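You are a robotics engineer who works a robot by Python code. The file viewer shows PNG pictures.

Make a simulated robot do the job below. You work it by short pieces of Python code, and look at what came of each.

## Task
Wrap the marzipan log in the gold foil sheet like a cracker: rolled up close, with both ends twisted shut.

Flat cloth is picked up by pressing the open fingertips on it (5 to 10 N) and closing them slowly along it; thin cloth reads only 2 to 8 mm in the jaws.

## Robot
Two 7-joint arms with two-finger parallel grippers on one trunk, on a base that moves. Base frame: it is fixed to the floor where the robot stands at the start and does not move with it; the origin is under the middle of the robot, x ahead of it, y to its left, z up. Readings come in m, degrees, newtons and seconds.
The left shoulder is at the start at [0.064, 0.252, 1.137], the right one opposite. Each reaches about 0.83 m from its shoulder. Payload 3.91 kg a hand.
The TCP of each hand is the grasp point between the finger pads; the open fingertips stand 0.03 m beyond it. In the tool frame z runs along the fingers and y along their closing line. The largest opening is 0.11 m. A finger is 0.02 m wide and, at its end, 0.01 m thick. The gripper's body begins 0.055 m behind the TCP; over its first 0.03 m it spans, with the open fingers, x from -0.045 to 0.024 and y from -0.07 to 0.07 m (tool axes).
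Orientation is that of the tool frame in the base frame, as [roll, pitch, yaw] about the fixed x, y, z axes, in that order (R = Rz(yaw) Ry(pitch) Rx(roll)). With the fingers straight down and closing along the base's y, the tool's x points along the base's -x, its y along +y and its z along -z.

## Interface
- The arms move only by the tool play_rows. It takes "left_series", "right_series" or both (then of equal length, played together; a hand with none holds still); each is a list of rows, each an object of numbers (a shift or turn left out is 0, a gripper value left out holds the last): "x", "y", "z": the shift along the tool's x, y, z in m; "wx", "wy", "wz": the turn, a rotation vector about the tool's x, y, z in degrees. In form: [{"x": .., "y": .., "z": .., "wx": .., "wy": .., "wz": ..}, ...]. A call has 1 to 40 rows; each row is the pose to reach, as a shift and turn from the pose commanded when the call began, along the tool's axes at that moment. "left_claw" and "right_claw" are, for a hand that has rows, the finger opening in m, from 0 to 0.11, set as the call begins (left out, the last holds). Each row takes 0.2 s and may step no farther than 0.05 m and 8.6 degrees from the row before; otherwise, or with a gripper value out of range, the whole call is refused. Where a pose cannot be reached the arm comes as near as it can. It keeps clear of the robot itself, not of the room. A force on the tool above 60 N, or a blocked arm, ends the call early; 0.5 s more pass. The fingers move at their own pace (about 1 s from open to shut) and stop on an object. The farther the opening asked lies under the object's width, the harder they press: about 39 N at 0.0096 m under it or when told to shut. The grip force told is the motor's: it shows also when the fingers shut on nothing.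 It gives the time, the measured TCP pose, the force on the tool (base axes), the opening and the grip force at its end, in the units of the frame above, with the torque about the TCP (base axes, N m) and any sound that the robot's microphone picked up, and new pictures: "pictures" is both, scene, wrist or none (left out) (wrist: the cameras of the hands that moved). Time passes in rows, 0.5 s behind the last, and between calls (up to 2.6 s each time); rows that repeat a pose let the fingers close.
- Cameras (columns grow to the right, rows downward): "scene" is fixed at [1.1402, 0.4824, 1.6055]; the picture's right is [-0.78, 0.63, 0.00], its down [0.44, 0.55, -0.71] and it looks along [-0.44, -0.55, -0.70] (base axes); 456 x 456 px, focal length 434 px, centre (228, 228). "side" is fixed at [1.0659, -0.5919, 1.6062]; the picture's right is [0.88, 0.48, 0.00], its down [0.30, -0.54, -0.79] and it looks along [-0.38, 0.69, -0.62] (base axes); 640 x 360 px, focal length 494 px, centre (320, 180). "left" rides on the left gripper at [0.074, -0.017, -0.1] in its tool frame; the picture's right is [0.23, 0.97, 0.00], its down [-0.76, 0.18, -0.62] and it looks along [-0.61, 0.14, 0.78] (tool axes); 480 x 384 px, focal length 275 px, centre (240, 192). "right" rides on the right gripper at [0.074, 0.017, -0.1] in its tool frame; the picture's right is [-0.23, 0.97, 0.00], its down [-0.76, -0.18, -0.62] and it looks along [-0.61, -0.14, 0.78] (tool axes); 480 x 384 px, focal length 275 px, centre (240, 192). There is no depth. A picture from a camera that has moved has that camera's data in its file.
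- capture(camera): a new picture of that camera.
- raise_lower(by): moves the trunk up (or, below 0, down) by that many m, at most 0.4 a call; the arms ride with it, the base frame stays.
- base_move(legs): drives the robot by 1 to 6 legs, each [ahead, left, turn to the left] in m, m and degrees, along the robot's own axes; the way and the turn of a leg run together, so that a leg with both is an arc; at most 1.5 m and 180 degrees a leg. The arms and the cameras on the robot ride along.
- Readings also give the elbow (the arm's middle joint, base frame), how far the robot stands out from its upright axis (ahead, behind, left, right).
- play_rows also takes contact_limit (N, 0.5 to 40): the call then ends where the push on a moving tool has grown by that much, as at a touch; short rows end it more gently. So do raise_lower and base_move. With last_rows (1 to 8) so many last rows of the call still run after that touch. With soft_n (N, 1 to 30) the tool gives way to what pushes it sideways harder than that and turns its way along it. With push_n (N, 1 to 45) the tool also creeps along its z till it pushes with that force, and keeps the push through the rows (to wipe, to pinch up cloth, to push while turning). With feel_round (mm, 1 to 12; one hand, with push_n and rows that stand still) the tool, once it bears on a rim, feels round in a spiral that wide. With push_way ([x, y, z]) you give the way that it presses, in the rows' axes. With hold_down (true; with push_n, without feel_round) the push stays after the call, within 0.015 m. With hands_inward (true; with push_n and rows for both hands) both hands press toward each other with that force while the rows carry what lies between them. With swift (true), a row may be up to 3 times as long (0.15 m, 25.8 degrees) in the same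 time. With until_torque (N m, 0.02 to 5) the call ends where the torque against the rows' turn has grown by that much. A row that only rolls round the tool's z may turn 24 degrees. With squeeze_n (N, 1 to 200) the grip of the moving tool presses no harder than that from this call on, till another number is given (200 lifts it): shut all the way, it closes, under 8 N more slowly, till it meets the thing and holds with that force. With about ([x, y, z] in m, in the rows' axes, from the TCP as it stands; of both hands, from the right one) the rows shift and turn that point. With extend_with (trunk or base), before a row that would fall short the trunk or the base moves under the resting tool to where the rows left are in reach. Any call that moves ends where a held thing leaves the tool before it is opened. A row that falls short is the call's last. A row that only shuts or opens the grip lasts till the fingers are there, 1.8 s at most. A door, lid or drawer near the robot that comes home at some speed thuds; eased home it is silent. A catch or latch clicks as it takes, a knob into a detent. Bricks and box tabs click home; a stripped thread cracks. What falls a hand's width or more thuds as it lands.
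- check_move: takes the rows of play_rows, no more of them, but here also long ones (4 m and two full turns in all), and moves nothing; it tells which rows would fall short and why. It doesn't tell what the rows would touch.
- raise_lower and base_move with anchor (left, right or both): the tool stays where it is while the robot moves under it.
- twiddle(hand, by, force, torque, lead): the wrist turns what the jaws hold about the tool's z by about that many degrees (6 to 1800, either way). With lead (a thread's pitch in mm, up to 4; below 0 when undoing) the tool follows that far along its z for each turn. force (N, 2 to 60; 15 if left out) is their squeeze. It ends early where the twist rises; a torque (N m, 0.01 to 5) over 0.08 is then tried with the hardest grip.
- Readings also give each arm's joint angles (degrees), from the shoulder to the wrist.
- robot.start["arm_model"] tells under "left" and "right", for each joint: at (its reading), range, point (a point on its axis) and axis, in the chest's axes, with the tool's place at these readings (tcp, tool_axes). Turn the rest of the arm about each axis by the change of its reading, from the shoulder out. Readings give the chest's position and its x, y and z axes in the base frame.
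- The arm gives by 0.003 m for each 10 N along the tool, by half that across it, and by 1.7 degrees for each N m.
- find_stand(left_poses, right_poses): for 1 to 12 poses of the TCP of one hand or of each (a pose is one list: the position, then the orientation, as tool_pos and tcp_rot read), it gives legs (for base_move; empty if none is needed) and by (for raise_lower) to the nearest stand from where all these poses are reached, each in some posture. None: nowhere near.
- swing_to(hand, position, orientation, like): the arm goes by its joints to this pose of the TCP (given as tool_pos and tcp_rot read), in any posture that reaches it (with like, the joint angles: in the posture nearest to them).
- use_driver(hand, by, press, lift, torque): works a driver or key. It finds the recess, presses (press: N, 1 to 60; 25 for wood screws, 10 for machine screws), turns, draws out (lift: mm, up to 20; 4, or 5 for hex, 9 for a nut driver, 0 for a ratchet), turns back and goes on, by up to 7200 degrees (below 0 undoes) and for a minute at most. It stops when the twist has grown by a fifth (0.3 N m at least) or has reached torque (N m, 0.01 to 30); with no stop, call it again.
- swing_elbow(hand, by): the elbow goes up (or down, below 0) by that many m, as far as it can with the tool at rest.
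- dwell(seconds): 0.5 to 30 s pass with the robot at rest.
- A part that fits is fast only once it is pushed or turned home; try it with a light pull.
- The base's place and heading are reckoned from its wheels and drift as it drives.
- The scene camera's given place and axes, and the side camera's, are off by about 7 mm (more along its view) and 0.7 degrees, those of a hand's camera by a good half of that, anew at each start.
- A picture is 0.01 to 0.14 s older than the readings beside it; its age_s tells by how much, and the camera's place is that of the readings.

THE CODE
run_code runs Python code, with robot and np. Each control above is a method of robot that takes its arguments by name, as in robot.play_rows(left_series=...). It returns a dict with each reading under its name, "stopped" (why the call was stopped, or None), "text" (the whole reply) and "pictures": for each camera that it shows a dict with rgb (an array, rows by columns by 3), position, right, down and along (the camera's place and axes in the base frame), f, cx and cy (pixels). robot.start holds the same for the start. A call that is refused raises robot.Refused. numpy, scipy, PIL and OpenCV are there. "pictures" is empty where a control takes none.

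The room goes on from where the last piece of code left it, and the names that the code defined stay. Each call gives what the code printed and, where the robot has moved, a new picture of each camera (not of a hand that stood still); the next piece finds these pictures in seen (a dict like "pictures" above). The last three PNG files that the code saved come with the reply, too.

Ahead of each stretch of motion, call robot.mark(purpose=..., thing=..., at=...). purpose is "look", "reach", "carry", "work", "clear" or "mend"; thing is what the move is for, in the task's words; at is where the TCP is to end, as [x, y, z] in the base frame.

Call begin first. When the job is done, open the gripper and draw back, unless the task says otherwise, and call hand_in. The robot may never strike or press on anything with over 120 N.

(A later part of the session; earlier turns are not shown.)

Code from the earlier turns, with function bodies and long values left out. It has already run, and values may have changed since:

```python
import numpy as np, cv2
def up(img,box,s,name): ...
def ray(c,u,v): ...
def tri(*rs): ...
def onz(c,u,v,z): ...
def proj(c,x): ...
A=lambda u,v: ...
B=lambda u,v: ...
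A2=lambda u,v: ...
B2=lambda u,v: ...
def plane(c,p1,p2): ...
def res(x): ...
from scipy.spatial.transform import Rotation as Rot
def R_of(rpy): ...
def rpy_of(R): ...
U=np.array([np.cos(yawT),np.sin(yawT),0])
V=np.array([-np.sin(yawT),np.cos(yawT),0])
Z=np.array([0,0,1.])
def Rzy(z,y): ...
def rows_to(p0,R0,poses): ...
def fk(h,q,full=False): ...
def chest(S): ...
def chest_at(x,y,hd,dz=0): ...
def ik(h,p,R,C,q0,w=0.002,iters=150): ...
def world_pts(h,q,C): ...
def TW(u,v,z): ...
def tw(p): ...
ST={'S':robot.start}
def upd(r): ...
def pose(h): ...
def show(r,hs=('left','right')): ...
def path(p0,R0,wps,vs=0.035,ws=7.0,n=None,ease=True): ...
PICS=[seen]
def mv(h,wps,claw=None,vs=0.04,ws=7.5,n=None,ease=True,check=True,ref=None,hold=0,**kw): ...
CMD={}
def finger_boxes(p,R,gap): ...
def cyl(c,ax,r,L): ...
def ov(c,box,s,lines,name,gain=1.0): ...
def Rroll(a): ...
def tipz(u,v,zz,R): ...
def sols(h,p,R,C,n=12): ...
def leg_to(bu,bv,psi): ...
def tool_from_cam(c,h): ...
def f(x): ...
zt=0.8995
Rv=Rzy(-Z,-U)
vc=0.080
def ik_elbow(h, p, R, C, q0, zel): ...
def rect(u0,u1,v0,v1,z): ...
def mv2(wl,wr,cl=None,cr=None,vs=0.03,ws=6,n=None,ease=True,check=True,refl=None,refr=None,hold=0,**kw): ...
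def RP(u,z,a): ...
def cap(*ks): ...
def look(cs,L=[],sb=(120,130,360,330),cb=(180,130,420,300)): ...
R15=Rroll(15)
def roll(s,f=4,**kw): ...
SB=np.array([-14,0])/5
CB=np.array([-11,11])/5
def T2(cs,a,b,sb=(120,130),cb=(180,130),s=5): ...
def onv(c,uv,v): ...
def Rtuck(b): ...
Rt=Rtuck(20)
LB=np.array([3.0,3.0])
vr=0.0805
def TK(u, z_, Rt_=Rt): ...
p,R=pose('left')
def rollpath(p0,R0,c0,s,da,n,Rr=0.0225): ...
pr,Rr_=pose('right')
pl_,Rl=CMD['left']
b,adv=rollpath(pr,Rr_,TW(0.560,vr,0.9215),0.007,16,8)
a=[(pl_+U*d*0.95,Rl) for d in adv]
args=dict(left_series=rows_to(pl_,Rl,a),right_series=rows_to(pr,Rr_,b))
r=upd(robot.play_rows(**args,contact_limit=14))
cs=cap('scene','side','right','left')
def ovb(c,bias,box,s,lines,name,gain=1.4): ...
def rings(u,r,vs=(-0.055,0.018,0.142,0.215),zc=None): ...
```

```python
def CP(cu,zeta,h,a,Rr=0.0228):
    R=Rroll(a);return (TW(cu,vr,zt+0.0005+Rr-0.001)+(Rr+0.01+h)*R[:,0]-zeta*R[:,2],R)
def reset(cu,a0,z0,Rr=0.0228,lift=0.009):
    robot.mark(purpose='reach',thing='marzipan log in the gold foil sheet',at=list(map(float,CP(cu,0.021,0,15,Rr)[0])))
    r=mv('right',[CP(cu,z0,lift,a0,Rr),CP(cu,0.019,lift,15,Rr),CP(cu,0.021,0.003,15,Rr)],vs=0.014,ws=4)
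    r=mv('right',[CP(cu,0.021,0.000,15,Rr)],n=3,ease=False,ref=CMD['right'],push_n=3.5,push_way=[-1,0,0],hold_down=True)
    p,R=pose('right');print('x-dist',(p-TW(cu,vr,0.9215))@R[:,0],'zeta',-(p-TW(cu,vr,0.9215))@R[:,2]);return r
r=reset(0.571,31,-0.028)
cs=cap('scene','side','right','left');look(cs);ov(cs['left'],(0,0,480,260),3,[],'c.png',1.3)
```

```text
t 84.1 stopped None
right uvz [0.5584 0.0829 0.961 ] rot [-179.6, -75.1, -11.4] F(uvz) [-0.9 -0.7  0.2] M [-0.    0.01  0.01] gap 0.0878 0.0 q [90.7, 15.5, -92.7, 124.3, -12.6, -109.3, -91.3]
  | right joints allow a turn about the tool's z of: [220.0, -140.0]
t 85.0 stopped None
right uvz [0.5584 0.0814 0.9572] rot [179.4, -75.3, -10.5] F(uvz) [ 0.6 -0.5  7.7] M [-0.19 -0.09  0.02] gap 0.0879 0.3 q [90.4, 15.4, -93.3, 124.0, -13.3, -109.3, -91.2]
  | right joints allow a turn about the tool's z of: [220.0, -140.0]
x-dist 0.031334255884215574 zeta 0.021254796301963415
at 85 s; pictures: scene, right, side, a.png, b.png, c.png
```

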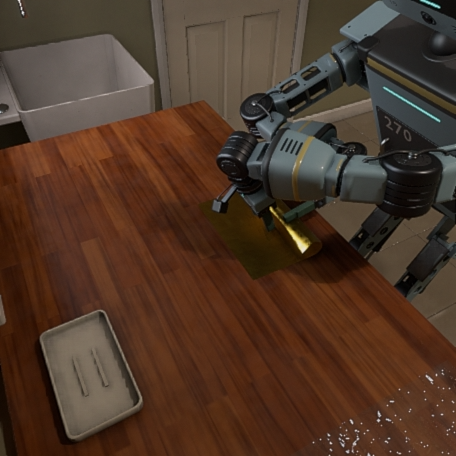

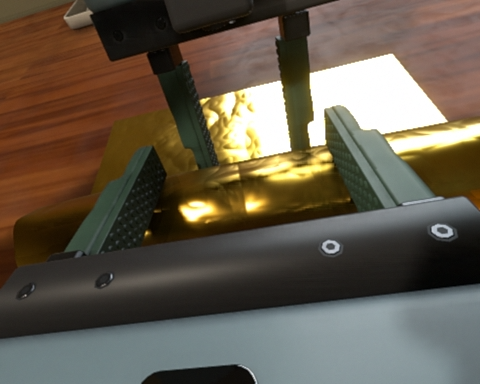

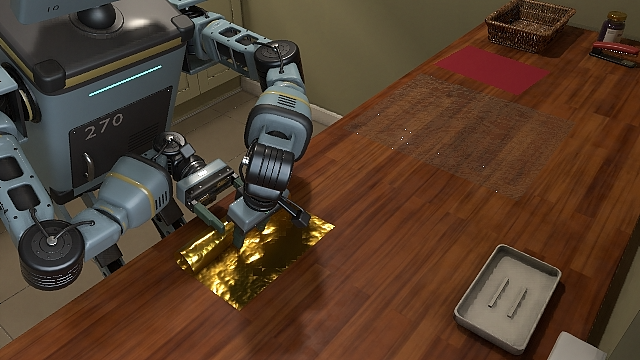

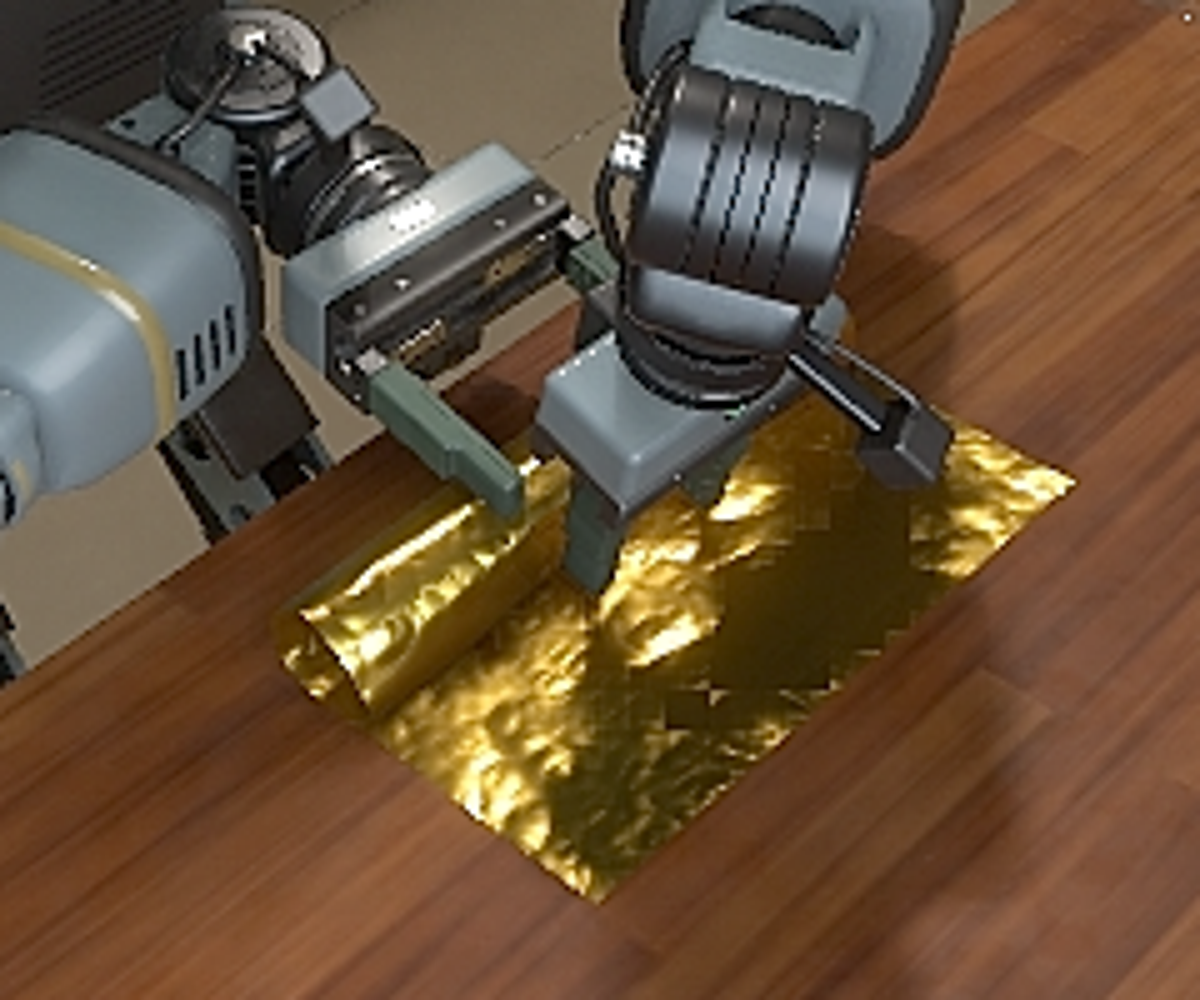

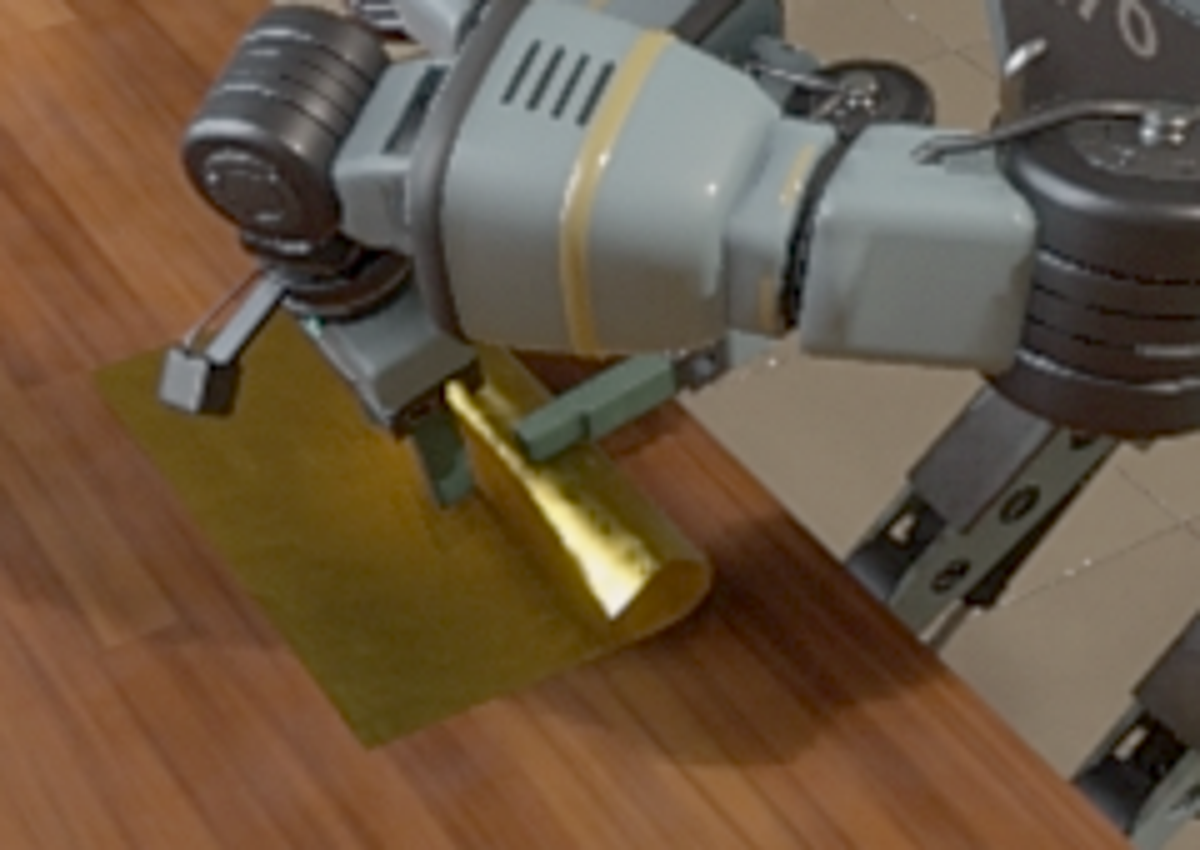

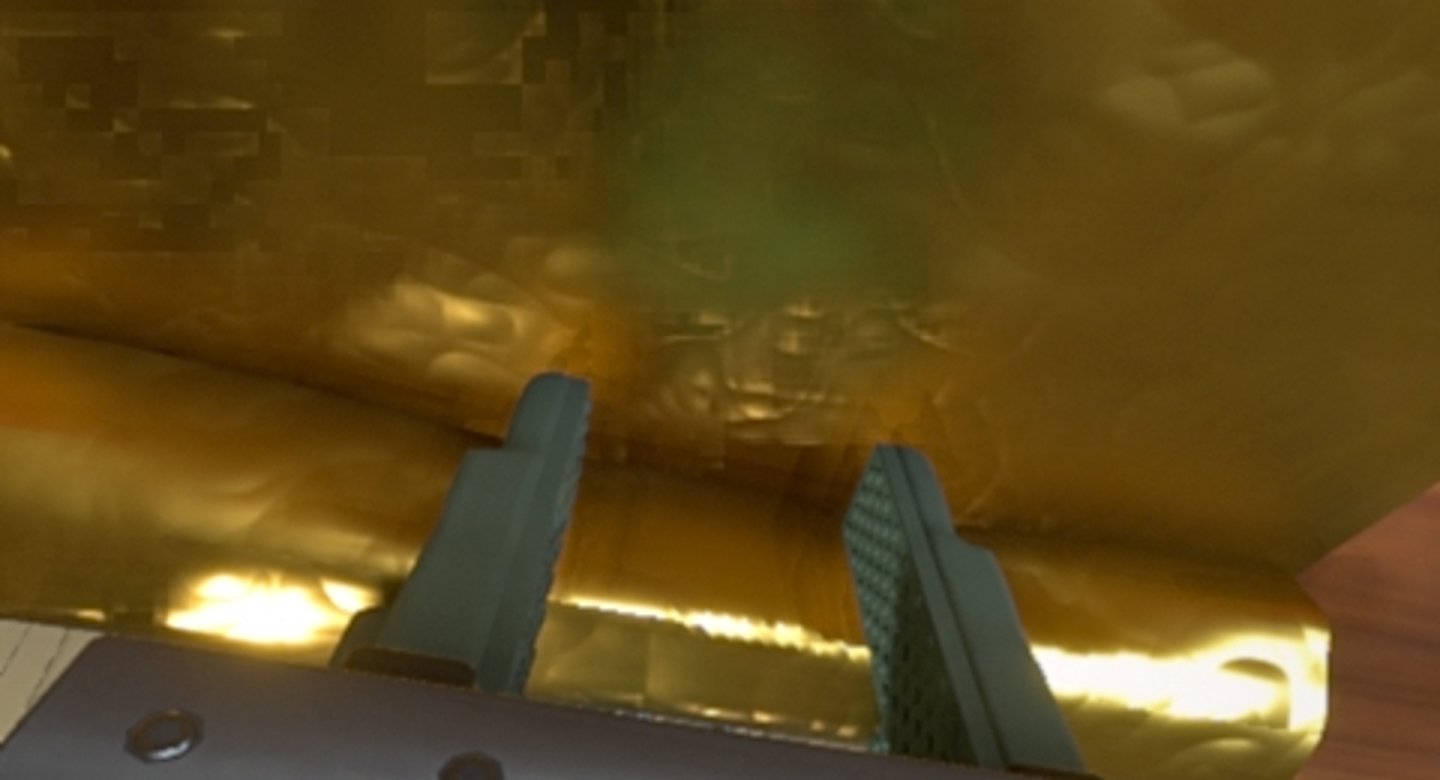

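```python
PICS.append(cs)
robot.mark(purpose='clear',thing='gold foil sheet',at=list(map(float,TW(0.60,0.38,1.03))))
pl_,Rl=CMD['left']
r=mv('left',[(pl_+U*0.018+Z*0.025,Rl),(pl_+U*0.025+Z*0.07+V*0.02,Rl),(TW(0.60,0.38,1.03),Rv)],vs=0.035,claw=0.075,ref=CMD['left'])
r=roll(0.047)
cs=cap('scene','side','right');
ovb(cs['side'],SB,(150,160,350,320),6,rings(0.618,0.0235),'a.png',1.5)
ovb(cs['scene'],CB,(190,160,340,290),7,rings(0.618,0.0235),'b.png',1.9)
```

```text
t 88.9 stopped None
left uvz [0.5984 0.3766 1.031 ] rot [179.8, 0.3, -100.6] F(uvz) [0.  0.  0.9] M [-0.01  0.02  0.  ] gap 0.0753 0.0 q [127.4, 51.3, -90.7, 100.3, -82.0, 96.6, -40.5]
  | left joints allow a turn about the tool's z of: [130.0, -210.0]
t 92.1 stopped None
right uvz [0.6519 0.0825 0.9462] rot [179.3, -74.6, -10.0] F(uvz) [0.8 1.3 5. ] M [-0.22  0.2  -0.02] gap 0.0877 0.0 q [92.0, 16.9, -89.7, 108.5, -9.1, -91.5, -90.7]
  | right joints allow a turn about the tool's z of: [210.0, -140.0]
tip [0.6808 0.0825 0.9382]
at 92 s; pictures: scene, right, left, side, a.png, b.png
```

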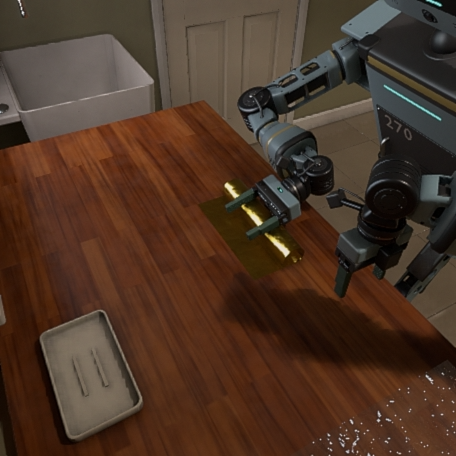

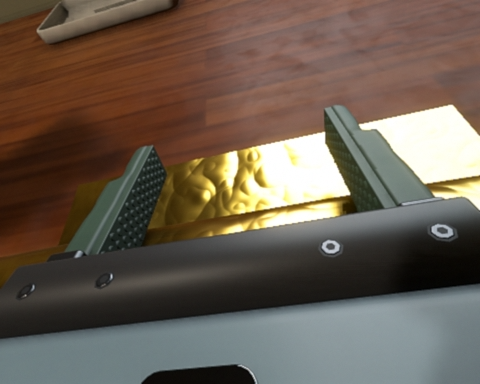

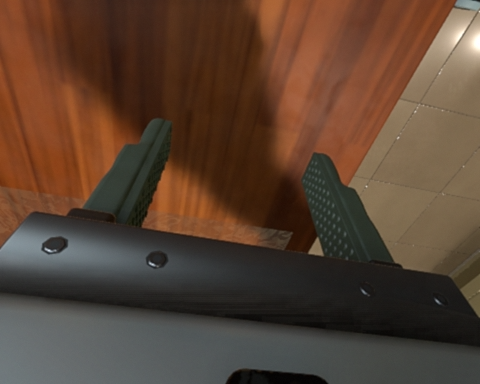

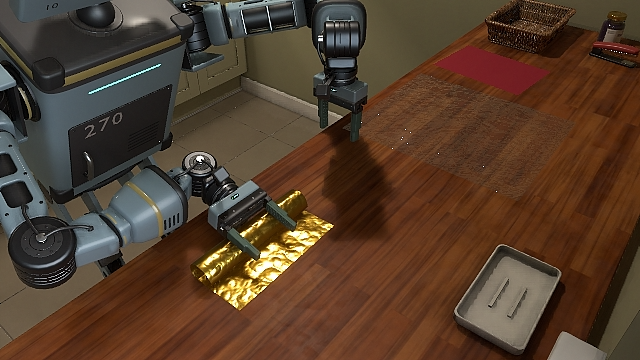

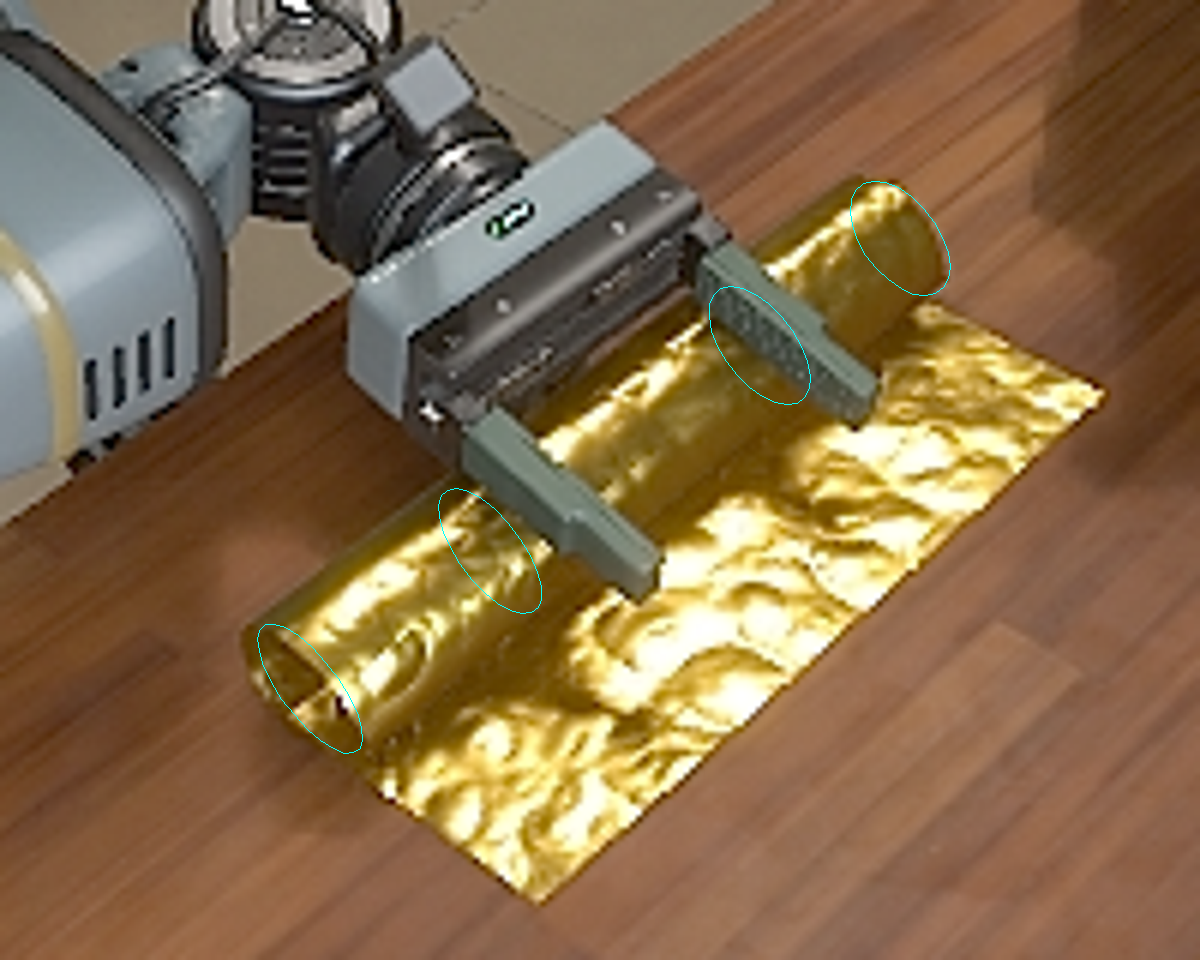

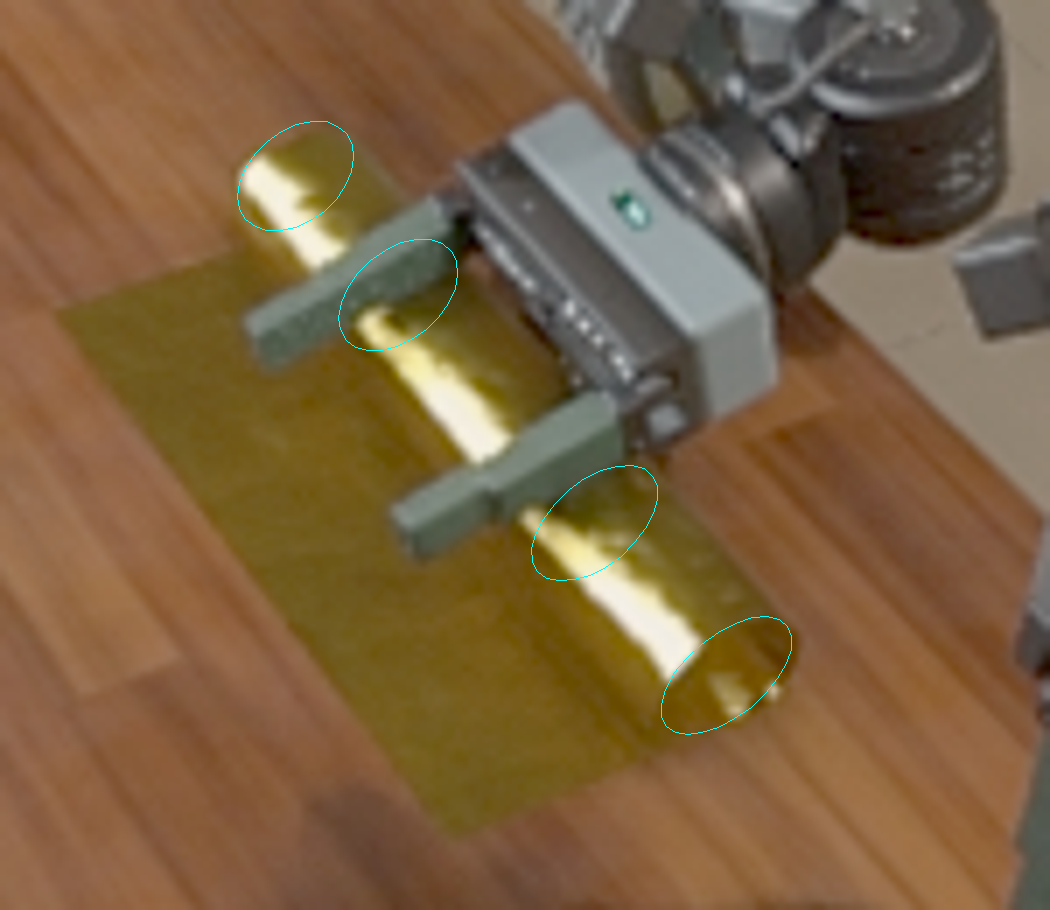

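```python
PICS.append(cs)
def reset(cu,a0,z0,Rr=0.0228,lift=0.007):
    robot.mark(purpose='reach',thing='marzipan log in the gold foil sheet',at=list(map(float,CP(cu,0.021,0,15,Rr)[0])))
    r=mv('right',[CP(cu,z0,lift,a0,Rr),CP(cu,0.017,lift,15,Rr),CP(cu,0.021,0.001,15,Rr)],vs=0.014,ws=4)
    return r
def roll2(cu,s,f=4,Rr=0.0228):
    p0,R0=CMD['right'];p1=CP(cu,0.021,-0.0005,15,Rr)[0];d=s*(U+R15[:,2])
    robot.mark(purpose='work',thing='marzipan log in the gold foil sheet',at=list(map(float,p1+d)))
    ps=[(p1,R15)]*2+path(p1,R15,[(p1+d,R15)],vs=0.008)
    r=upd(robot.play_rows(right_series=rows_to(p0,R0,ps),push_n=f,push_way=[-1,0,0]));show(r,('right',));return r
r=reset(0.6165,15,-0.027)
r=roll2(0.6165,0.047)
cs=cap('scene','side','right');
ovb(cs['side'],SB,(160,170,350,320),6,rings(0.662,0.0235),'a.png',1.5)
ovb(cs['scene'],CB,(185,165,325,295),7,rings(0.662,0.0235),'b.png',1.9)
```

```text
t 94.0 stopped None
right uvz [0.6035 0.0799 0.9586] rot [-178.6, -75.4, -12.0] F(uvz) [-0.7 -0.3  1.8] M [-0.09 -0.06 -0.01] gap 0.0878 0.3 q [90.8, 17.4, -90.6, 117.6, -11.4, -100.1, -91.2]
  | right joints allow a turn about the tool's z of: [210.0, -140.0]
t 97.6 stopped None
right uvz [0.6951 0.0806 0.9451] rot [179.9, -75.1, -10.6] F(uvz) [ 1.5 -1.   5. ] M [-0.24  0.21  0.07] gap 0.0878 0.0 q [92.8, 16.3, -87.8, 100.1, -8.3, -83.6, -91.2]
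  | right joints allow a turn about the tool's z of: [200.0, -140.0]
at 98 s; pictures: scene, right, side, a.png, b.png
```

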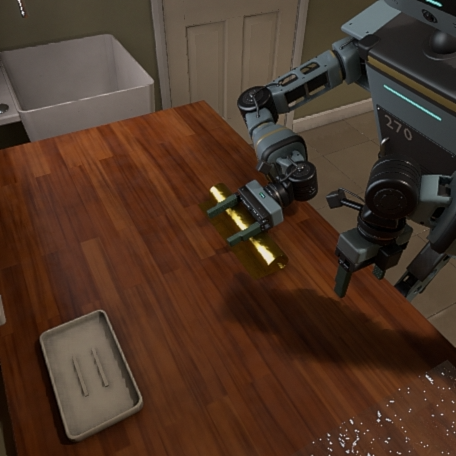

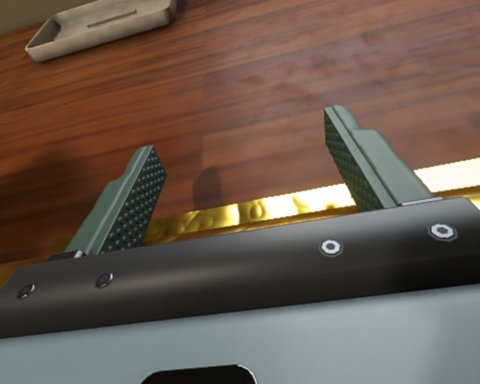

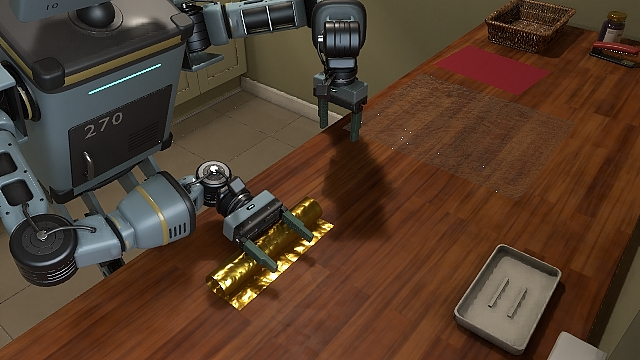

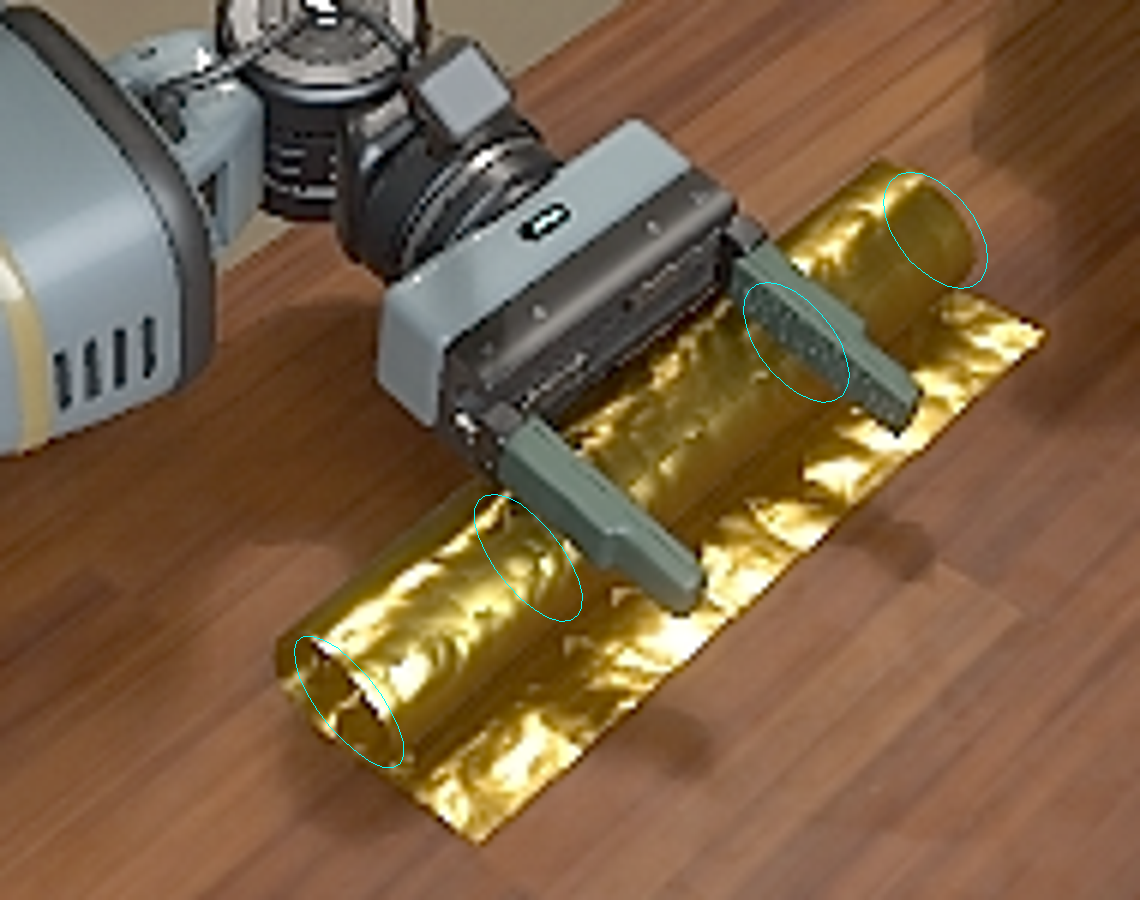

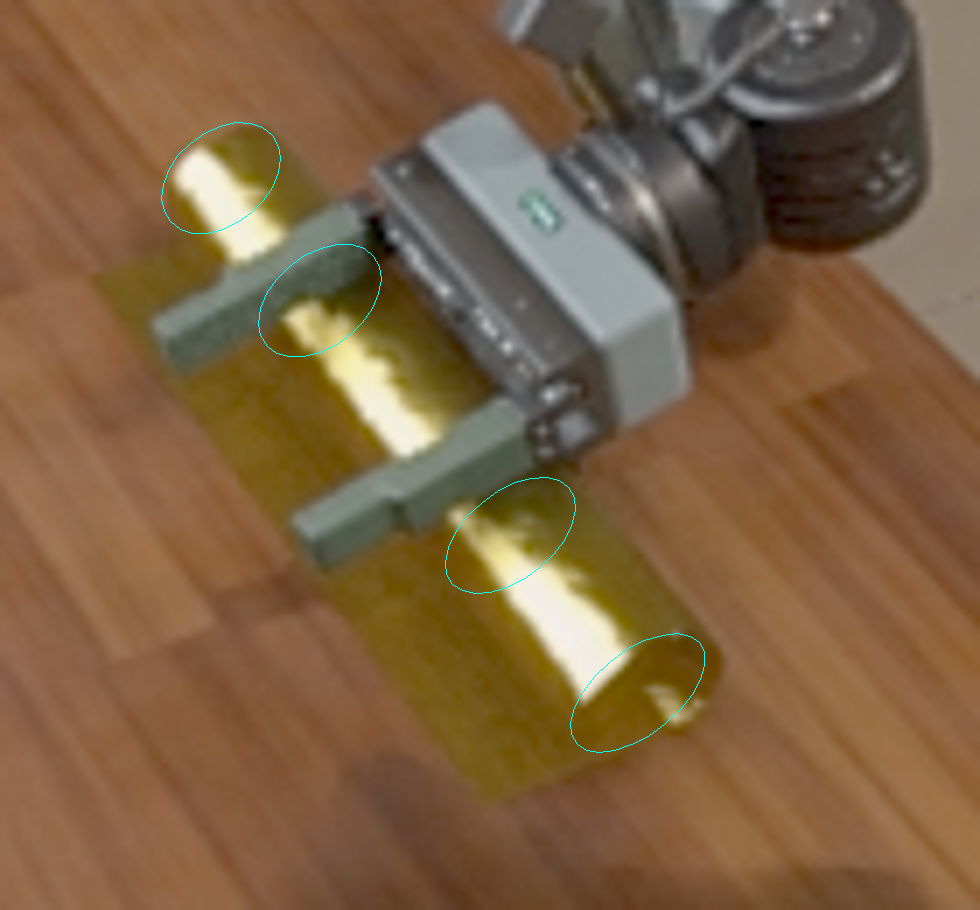

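```python
PICS.append(cs)
r=reset(0.659,15,-0.028)
r=roll2(0.659,0.047)
cs=cap('scene','side','right');
ovb(cs['side'],SB,(180,180,360,325),6,rings(0.703,0.0235),'a.png',1.5)
ovb(cs['scene'],CB,(180,170,310,295),8,rings(0.703,0.0235),'b.png',1.9)
```

```text
t 99.4 stopped None
right uvz [0.6491 0.0814 0.9568] rot [-178.4, -75.2, -12.2] F(uvz) [-0.8 -0.8  0.8] M [-0.04 -0.01  0.  ] gap 0.0878 0.1 q [91.7, 17.3, -88.1, 110.1, -9.6, -92.4, -91.9]
  | right joints allow a turn about the tool's z of: [200.0, -140.0]
t 103.1 stopped None
right uvz [0.7393 0.0805 0.9459] rot [179.9, -75.2, -10.7] F(uvz) [-0.3  0.1  6.4] M [-0.17  0.19 -0.01] gap 0.0878 0.0 q [93.6, 14.2, -85.9, 90.6, -7.3, -76.0, -92.3]
  | right joints allow a turn about the tool's z of: [190.0, -130.0]
at 103 s; pictures: scene, right, side, a.png, b.png
```

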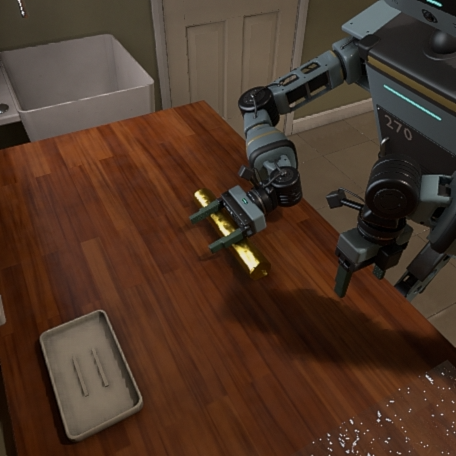

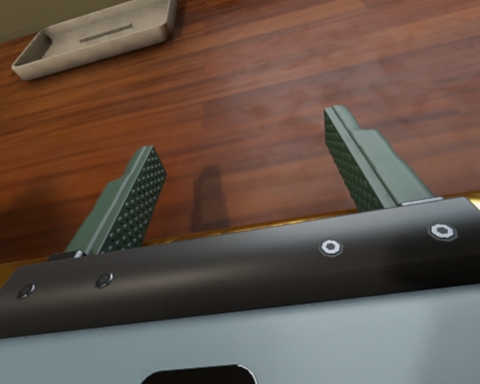

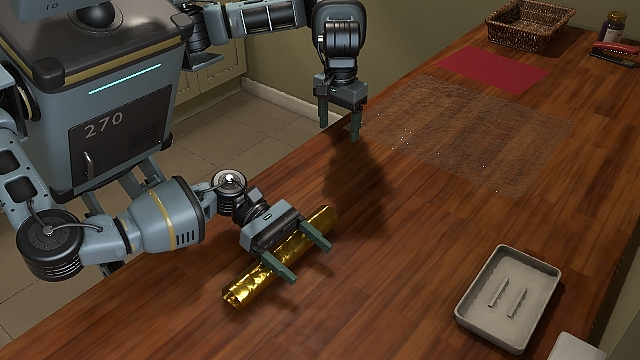

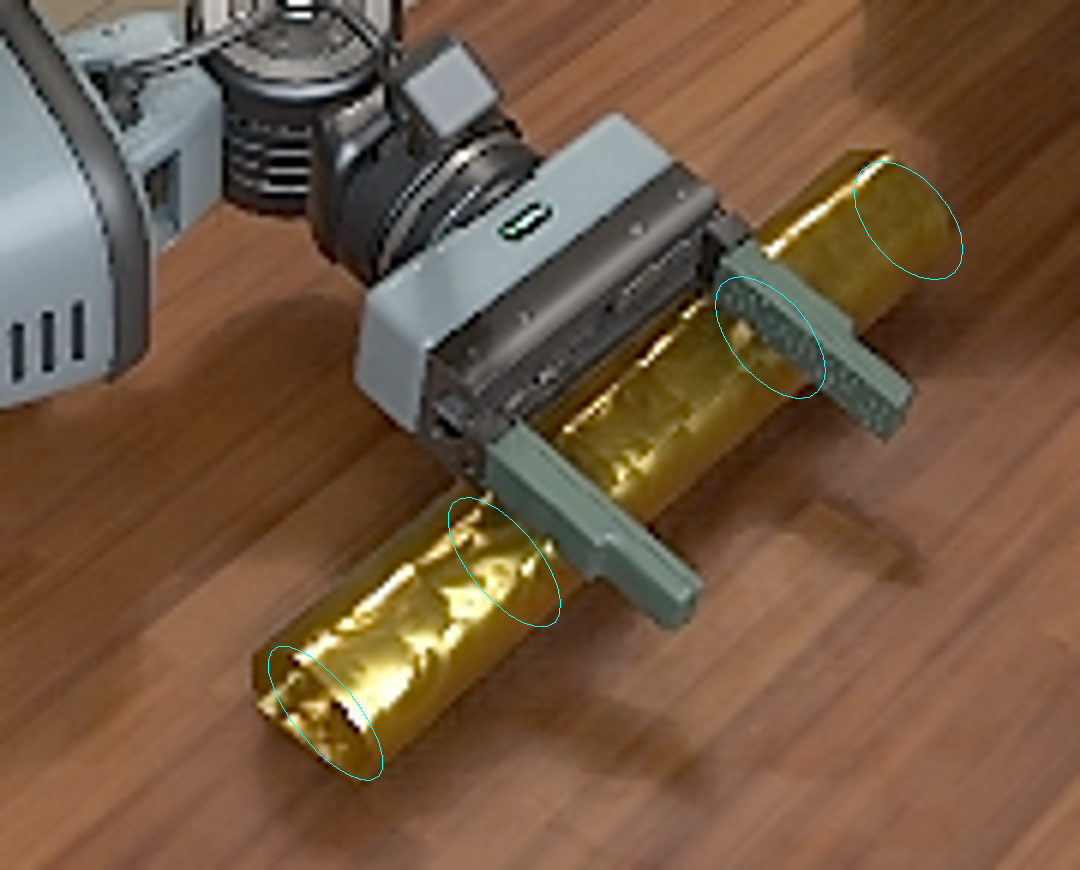

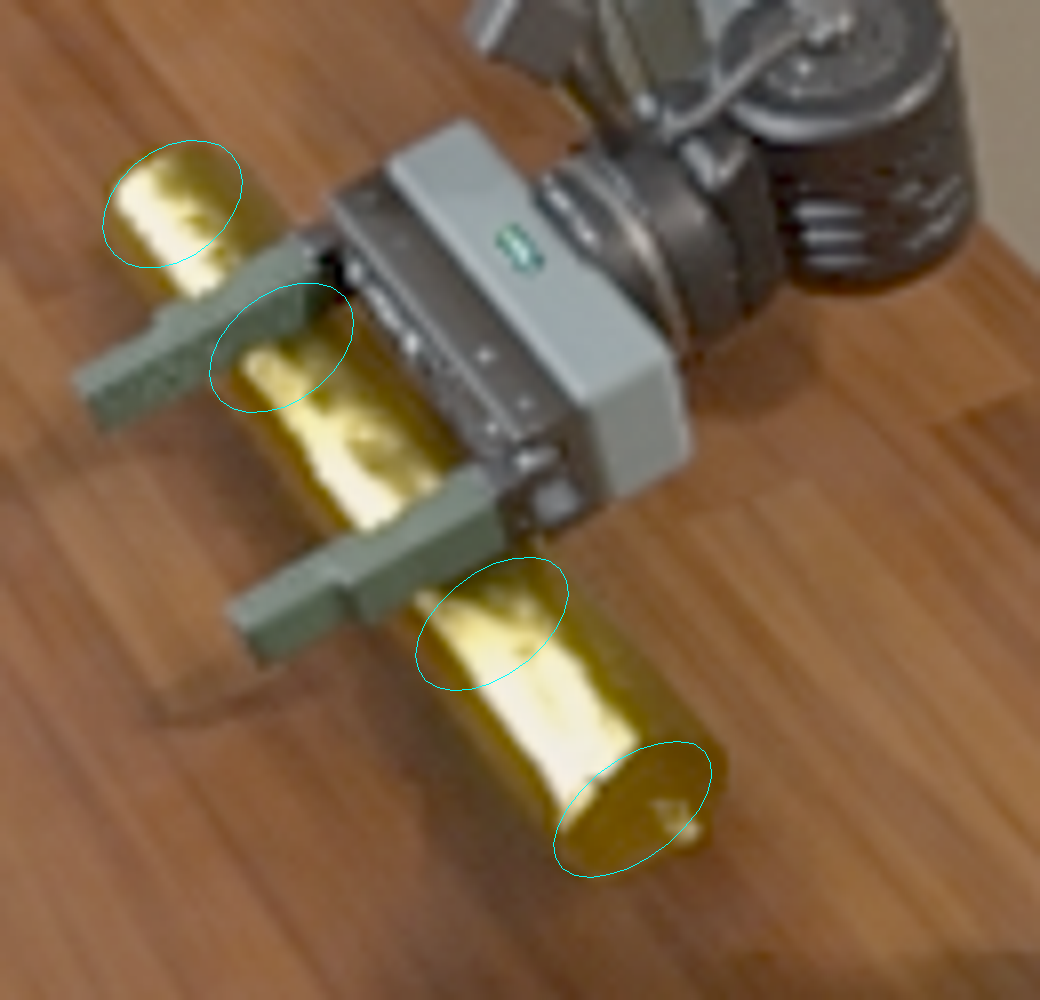

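```python
PICS.append(cs)
C=chest(ST['S'])
def Rtw(a): # tool z along +V, a = roll about +V from camera-up
    return Rot.from_rotvec(V*np.radians(a)).as_matrix()@Rzy(V,U)
print(tw(Rtw(0)[:,0]))
for H in (TW(0.58,0.12,1.04),TW(0.60,0.16,1.04),TW(0.55,0.10,1.04)):
    print('H',tw(H))
    for d in(0.2,0.115):
        q,er=ik_elbow('right',H-V*d,Rtw(0),C,[70,40,-85,90,0,45,-90],1.05);w=world_pts('right',q,C);print(' R',q.round(0),round(er,4),tw(w[3]))
    for R_,q7 in((Rv,-40),(Rzy(-Z,U),140)):
        q,er=ik('left',H+Z*0.01,R_,C,[127,40,-90,90,-82,96,q7]);print(' L',q.round(0),round(er,4))
q,er=ik('left',TW(0.70,vc,0.932),Rv,C,[127,40,-90,90,-82,96,-40]);print(q.round(0),er)
```

```text
[0. 0. 1.]
H [0.58 0.12 1.04]
 R [ 86.  60. -66. 100. -15.  53. -91.] 0.0 [ 0.3175 -0.432   1.0526]
 R [ 92.  52. -75. 104. -14.  40. -91.] 0.0 [ 0.3599 -0.4011  1.0529]
 L [129.  15. -89.  89. -78.  95. -15.] 0.0
 L [129.  15. -89.  89. -78.  95. 165.] 0.0
H [0.6  0.16 1.04]
 R [ 90.  54. -71.  97. -15.  49. -91.] 0.0 [ 0.349  -0.4094  1.0511]
 R [ 95.  45. -77.  99. -15.  38. -91.] 0.0 [ 0.3895 -0.3706  1.05  ]
 L [128.  20. -89.  89. -79.  95. -21.] 0.0002
 L [128.  20. -89.  89. -79.  95. 159.] 0.0002
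H [0.55 0.1  1.04]
 R [ 78.  65. -59. 106. -15.  54. -91.] 0.0 [ 0.2854 -0.4487  1.0508]
 R [ 88.  58. -72. 110. -15.  40. -91.] 0.0 [ 0.3313 -0.4226  1.0513]
 L [129.  14. -88.  94. -77.  94.  -9.] 0.0001
 L [131.  14. -91.  94. -75.  92. 170.] 0.0001
[116.  -4. -94.  46. -87.  87. -40.] 1.2046405781526693e-05
at 103 s; pictures: none, as the robot has not moved
```

```python
H=TW(0.62,0.19,1.04)
pr,Rr_=pose('right');pl_,Rl=pose('left')
Rmid=Rot.from_rotvec(Z*np.radians(20)).as_matrix()@R15
wr=[(pr+R15[:,0]*0.018,R15),(TW(0.71,0.05,1.01),Rmid),(TW(0.62,-0.10,1.04),Rtw(40))]
b=path(pr,Rr_,wr,vs=0.025,ws=7.5);n=len(b)
a=[(pl_,Rl)]*4+path(pl_,Rl,[(TW(0.68,0.20,1.02),Rv),(TW(0.70,vc+0.005,1.005),Rv),(TW(0.70,vc,0.99),Rv)],n=n-4)
for x,y in zip(a,b): print(tw(x[0]),tw(y[0]),tw(y[1][:,2]).round(2))
args=dict(left_series=rows_to(pl_,Rl,a),right_series=rows_to(pr,Rr_,b))
c=robot.check_move(**args)['text'];print(c)
```

```text
[0.5978 0.3758 1.0316] [0.7414 0.0805 0.9537] [ 0.97 -0.   -0.26]
[0.5978 0.3758 1.0316] [0.7409 0.0777 0.9676] [ 0.97  0.03 -0.26]
[0.5978 0.3758 1.0316] [0.7286 0.0667 0.9845] [ 0.95  0.15 -0.26]
[0.5978 0.3758 1.0316] [0.7163 0.0556 1.0014] [ 0.93  0.27 -0.26]
[0.6024 0.3659 1.0309] [0.7058 0.043  1.0114] [ 0.88  0.38 -0.27]
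[0.6117 0.3462 1.0296] [0.6972 0.0287 1.0143] [ 0.83  0.49 -0.28]
[0.6255 0.3165 1.0277] [0.6886 0.0144 1.0171] [ 0.76  0.59 -0.28]
[0.6394 0.2869 1.0257] [0.6801 0.0001 1.02  ] [ 0.69  0.68 -0.27]
[0.6533 0.2572 1.0238] [ 0.6715 -0.0142  1.0228] [ 0.6   0.76 -0.25]
[0.6671 0.2276 1.0218] [ 0.6629 -0.0285  1.0257] [ 0.51  0.83 -0.23]
[0.6804 0.1977 1.0197] [ 0.6543 -0.0428  1.0286] [ 0.41  0.89 -0.2 ]
[0.686  0.1657 1.0155] [ 0.6457 -0.0571  1.0314] [ 0.31  0.94 -0.16]
[0.6915 0.1336 1.0113] [ 0.6372 -0.0714  1.0343] [ 0.21  0.97 -0.11]
[0.6971 0.1016 1.0072] [ 0.6286 -0.0857  1.0371] [ 0.1   0.99 -0.06]
[0.7    0.0835 1.0004] [ 0.6229 -0.0952  1.039 ] [ 0.03  1.   -0.02]
[0.7  0.08 0.99] [ 0.62 -0.1   1.04] [-0.  1.  0.]
every row is in reach
at 103 s; pictures: scene, side
```

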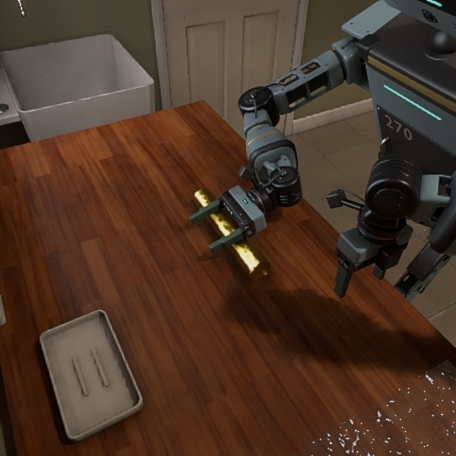

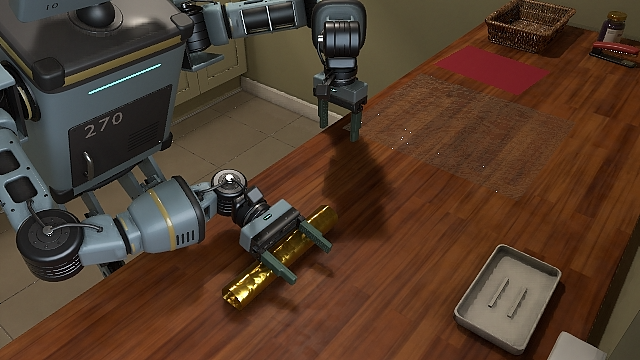

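```python
robot.mark(purpose='reach',thing='marzipan log in the gold foil sheet',at=list(map(float,TW(0.70,vc,0.932))))
r=upd(robot.play_rows(**args,left_claw=0.075,right_claw=0.085));show(r);CMD['left']=a[-1];CMD['right']=b[-1];print(tw(np.array(r['right_elbow'])))
cs=cap('scene','side','right','left');
ovb(cs['side'],SB,(180,180,360,325),6,rings(0.70,0.0235),'a.png',1.5)
ovb(cs['scene'],CB,(180,170,310,295),8,rings(0.70,0.0235),'b.png',1.9)
ovb(cs['left'],LB,(0,0,480,260),3,rings(0.70,0.0235)+finger_boxes(*pose('left'),0.075),'c.png',1.3)
```

```text
t 106.7 stopped None
left uvz [0.6993 0.0812 0.9897] rot [-179.8, 0.2, -100.6] F(uvz) [-0.2  0.1  0.1] M [ 0.02 -0.01  0.02] gap 0.0753 0.0 q [121.8, -3.3, -92.6, 46.9, -84.4, 91.5, -39.7]
right uvz [ 0.6225 -0.1002  1.0371] rot [-89.4, -50.0, -11.0] F(uvz) [-0.1  0.4 -0.1] M [-0.01 -0.    0.02] gap 0.0852 0.1 q [125.9, 54.1, -122.3, 88.6, 21.2, 61.7, -78.1]
  | left joints allow a turn about the tool's z of: [130.0, -210.0]
  | right joints allow a turn about the tool's z of: [260.0, -150.0]
[ 0.3647 -0.4113  1.1623]
at 107 s; pictures: scene, right, left, side, a.png, b.png, c.png
```

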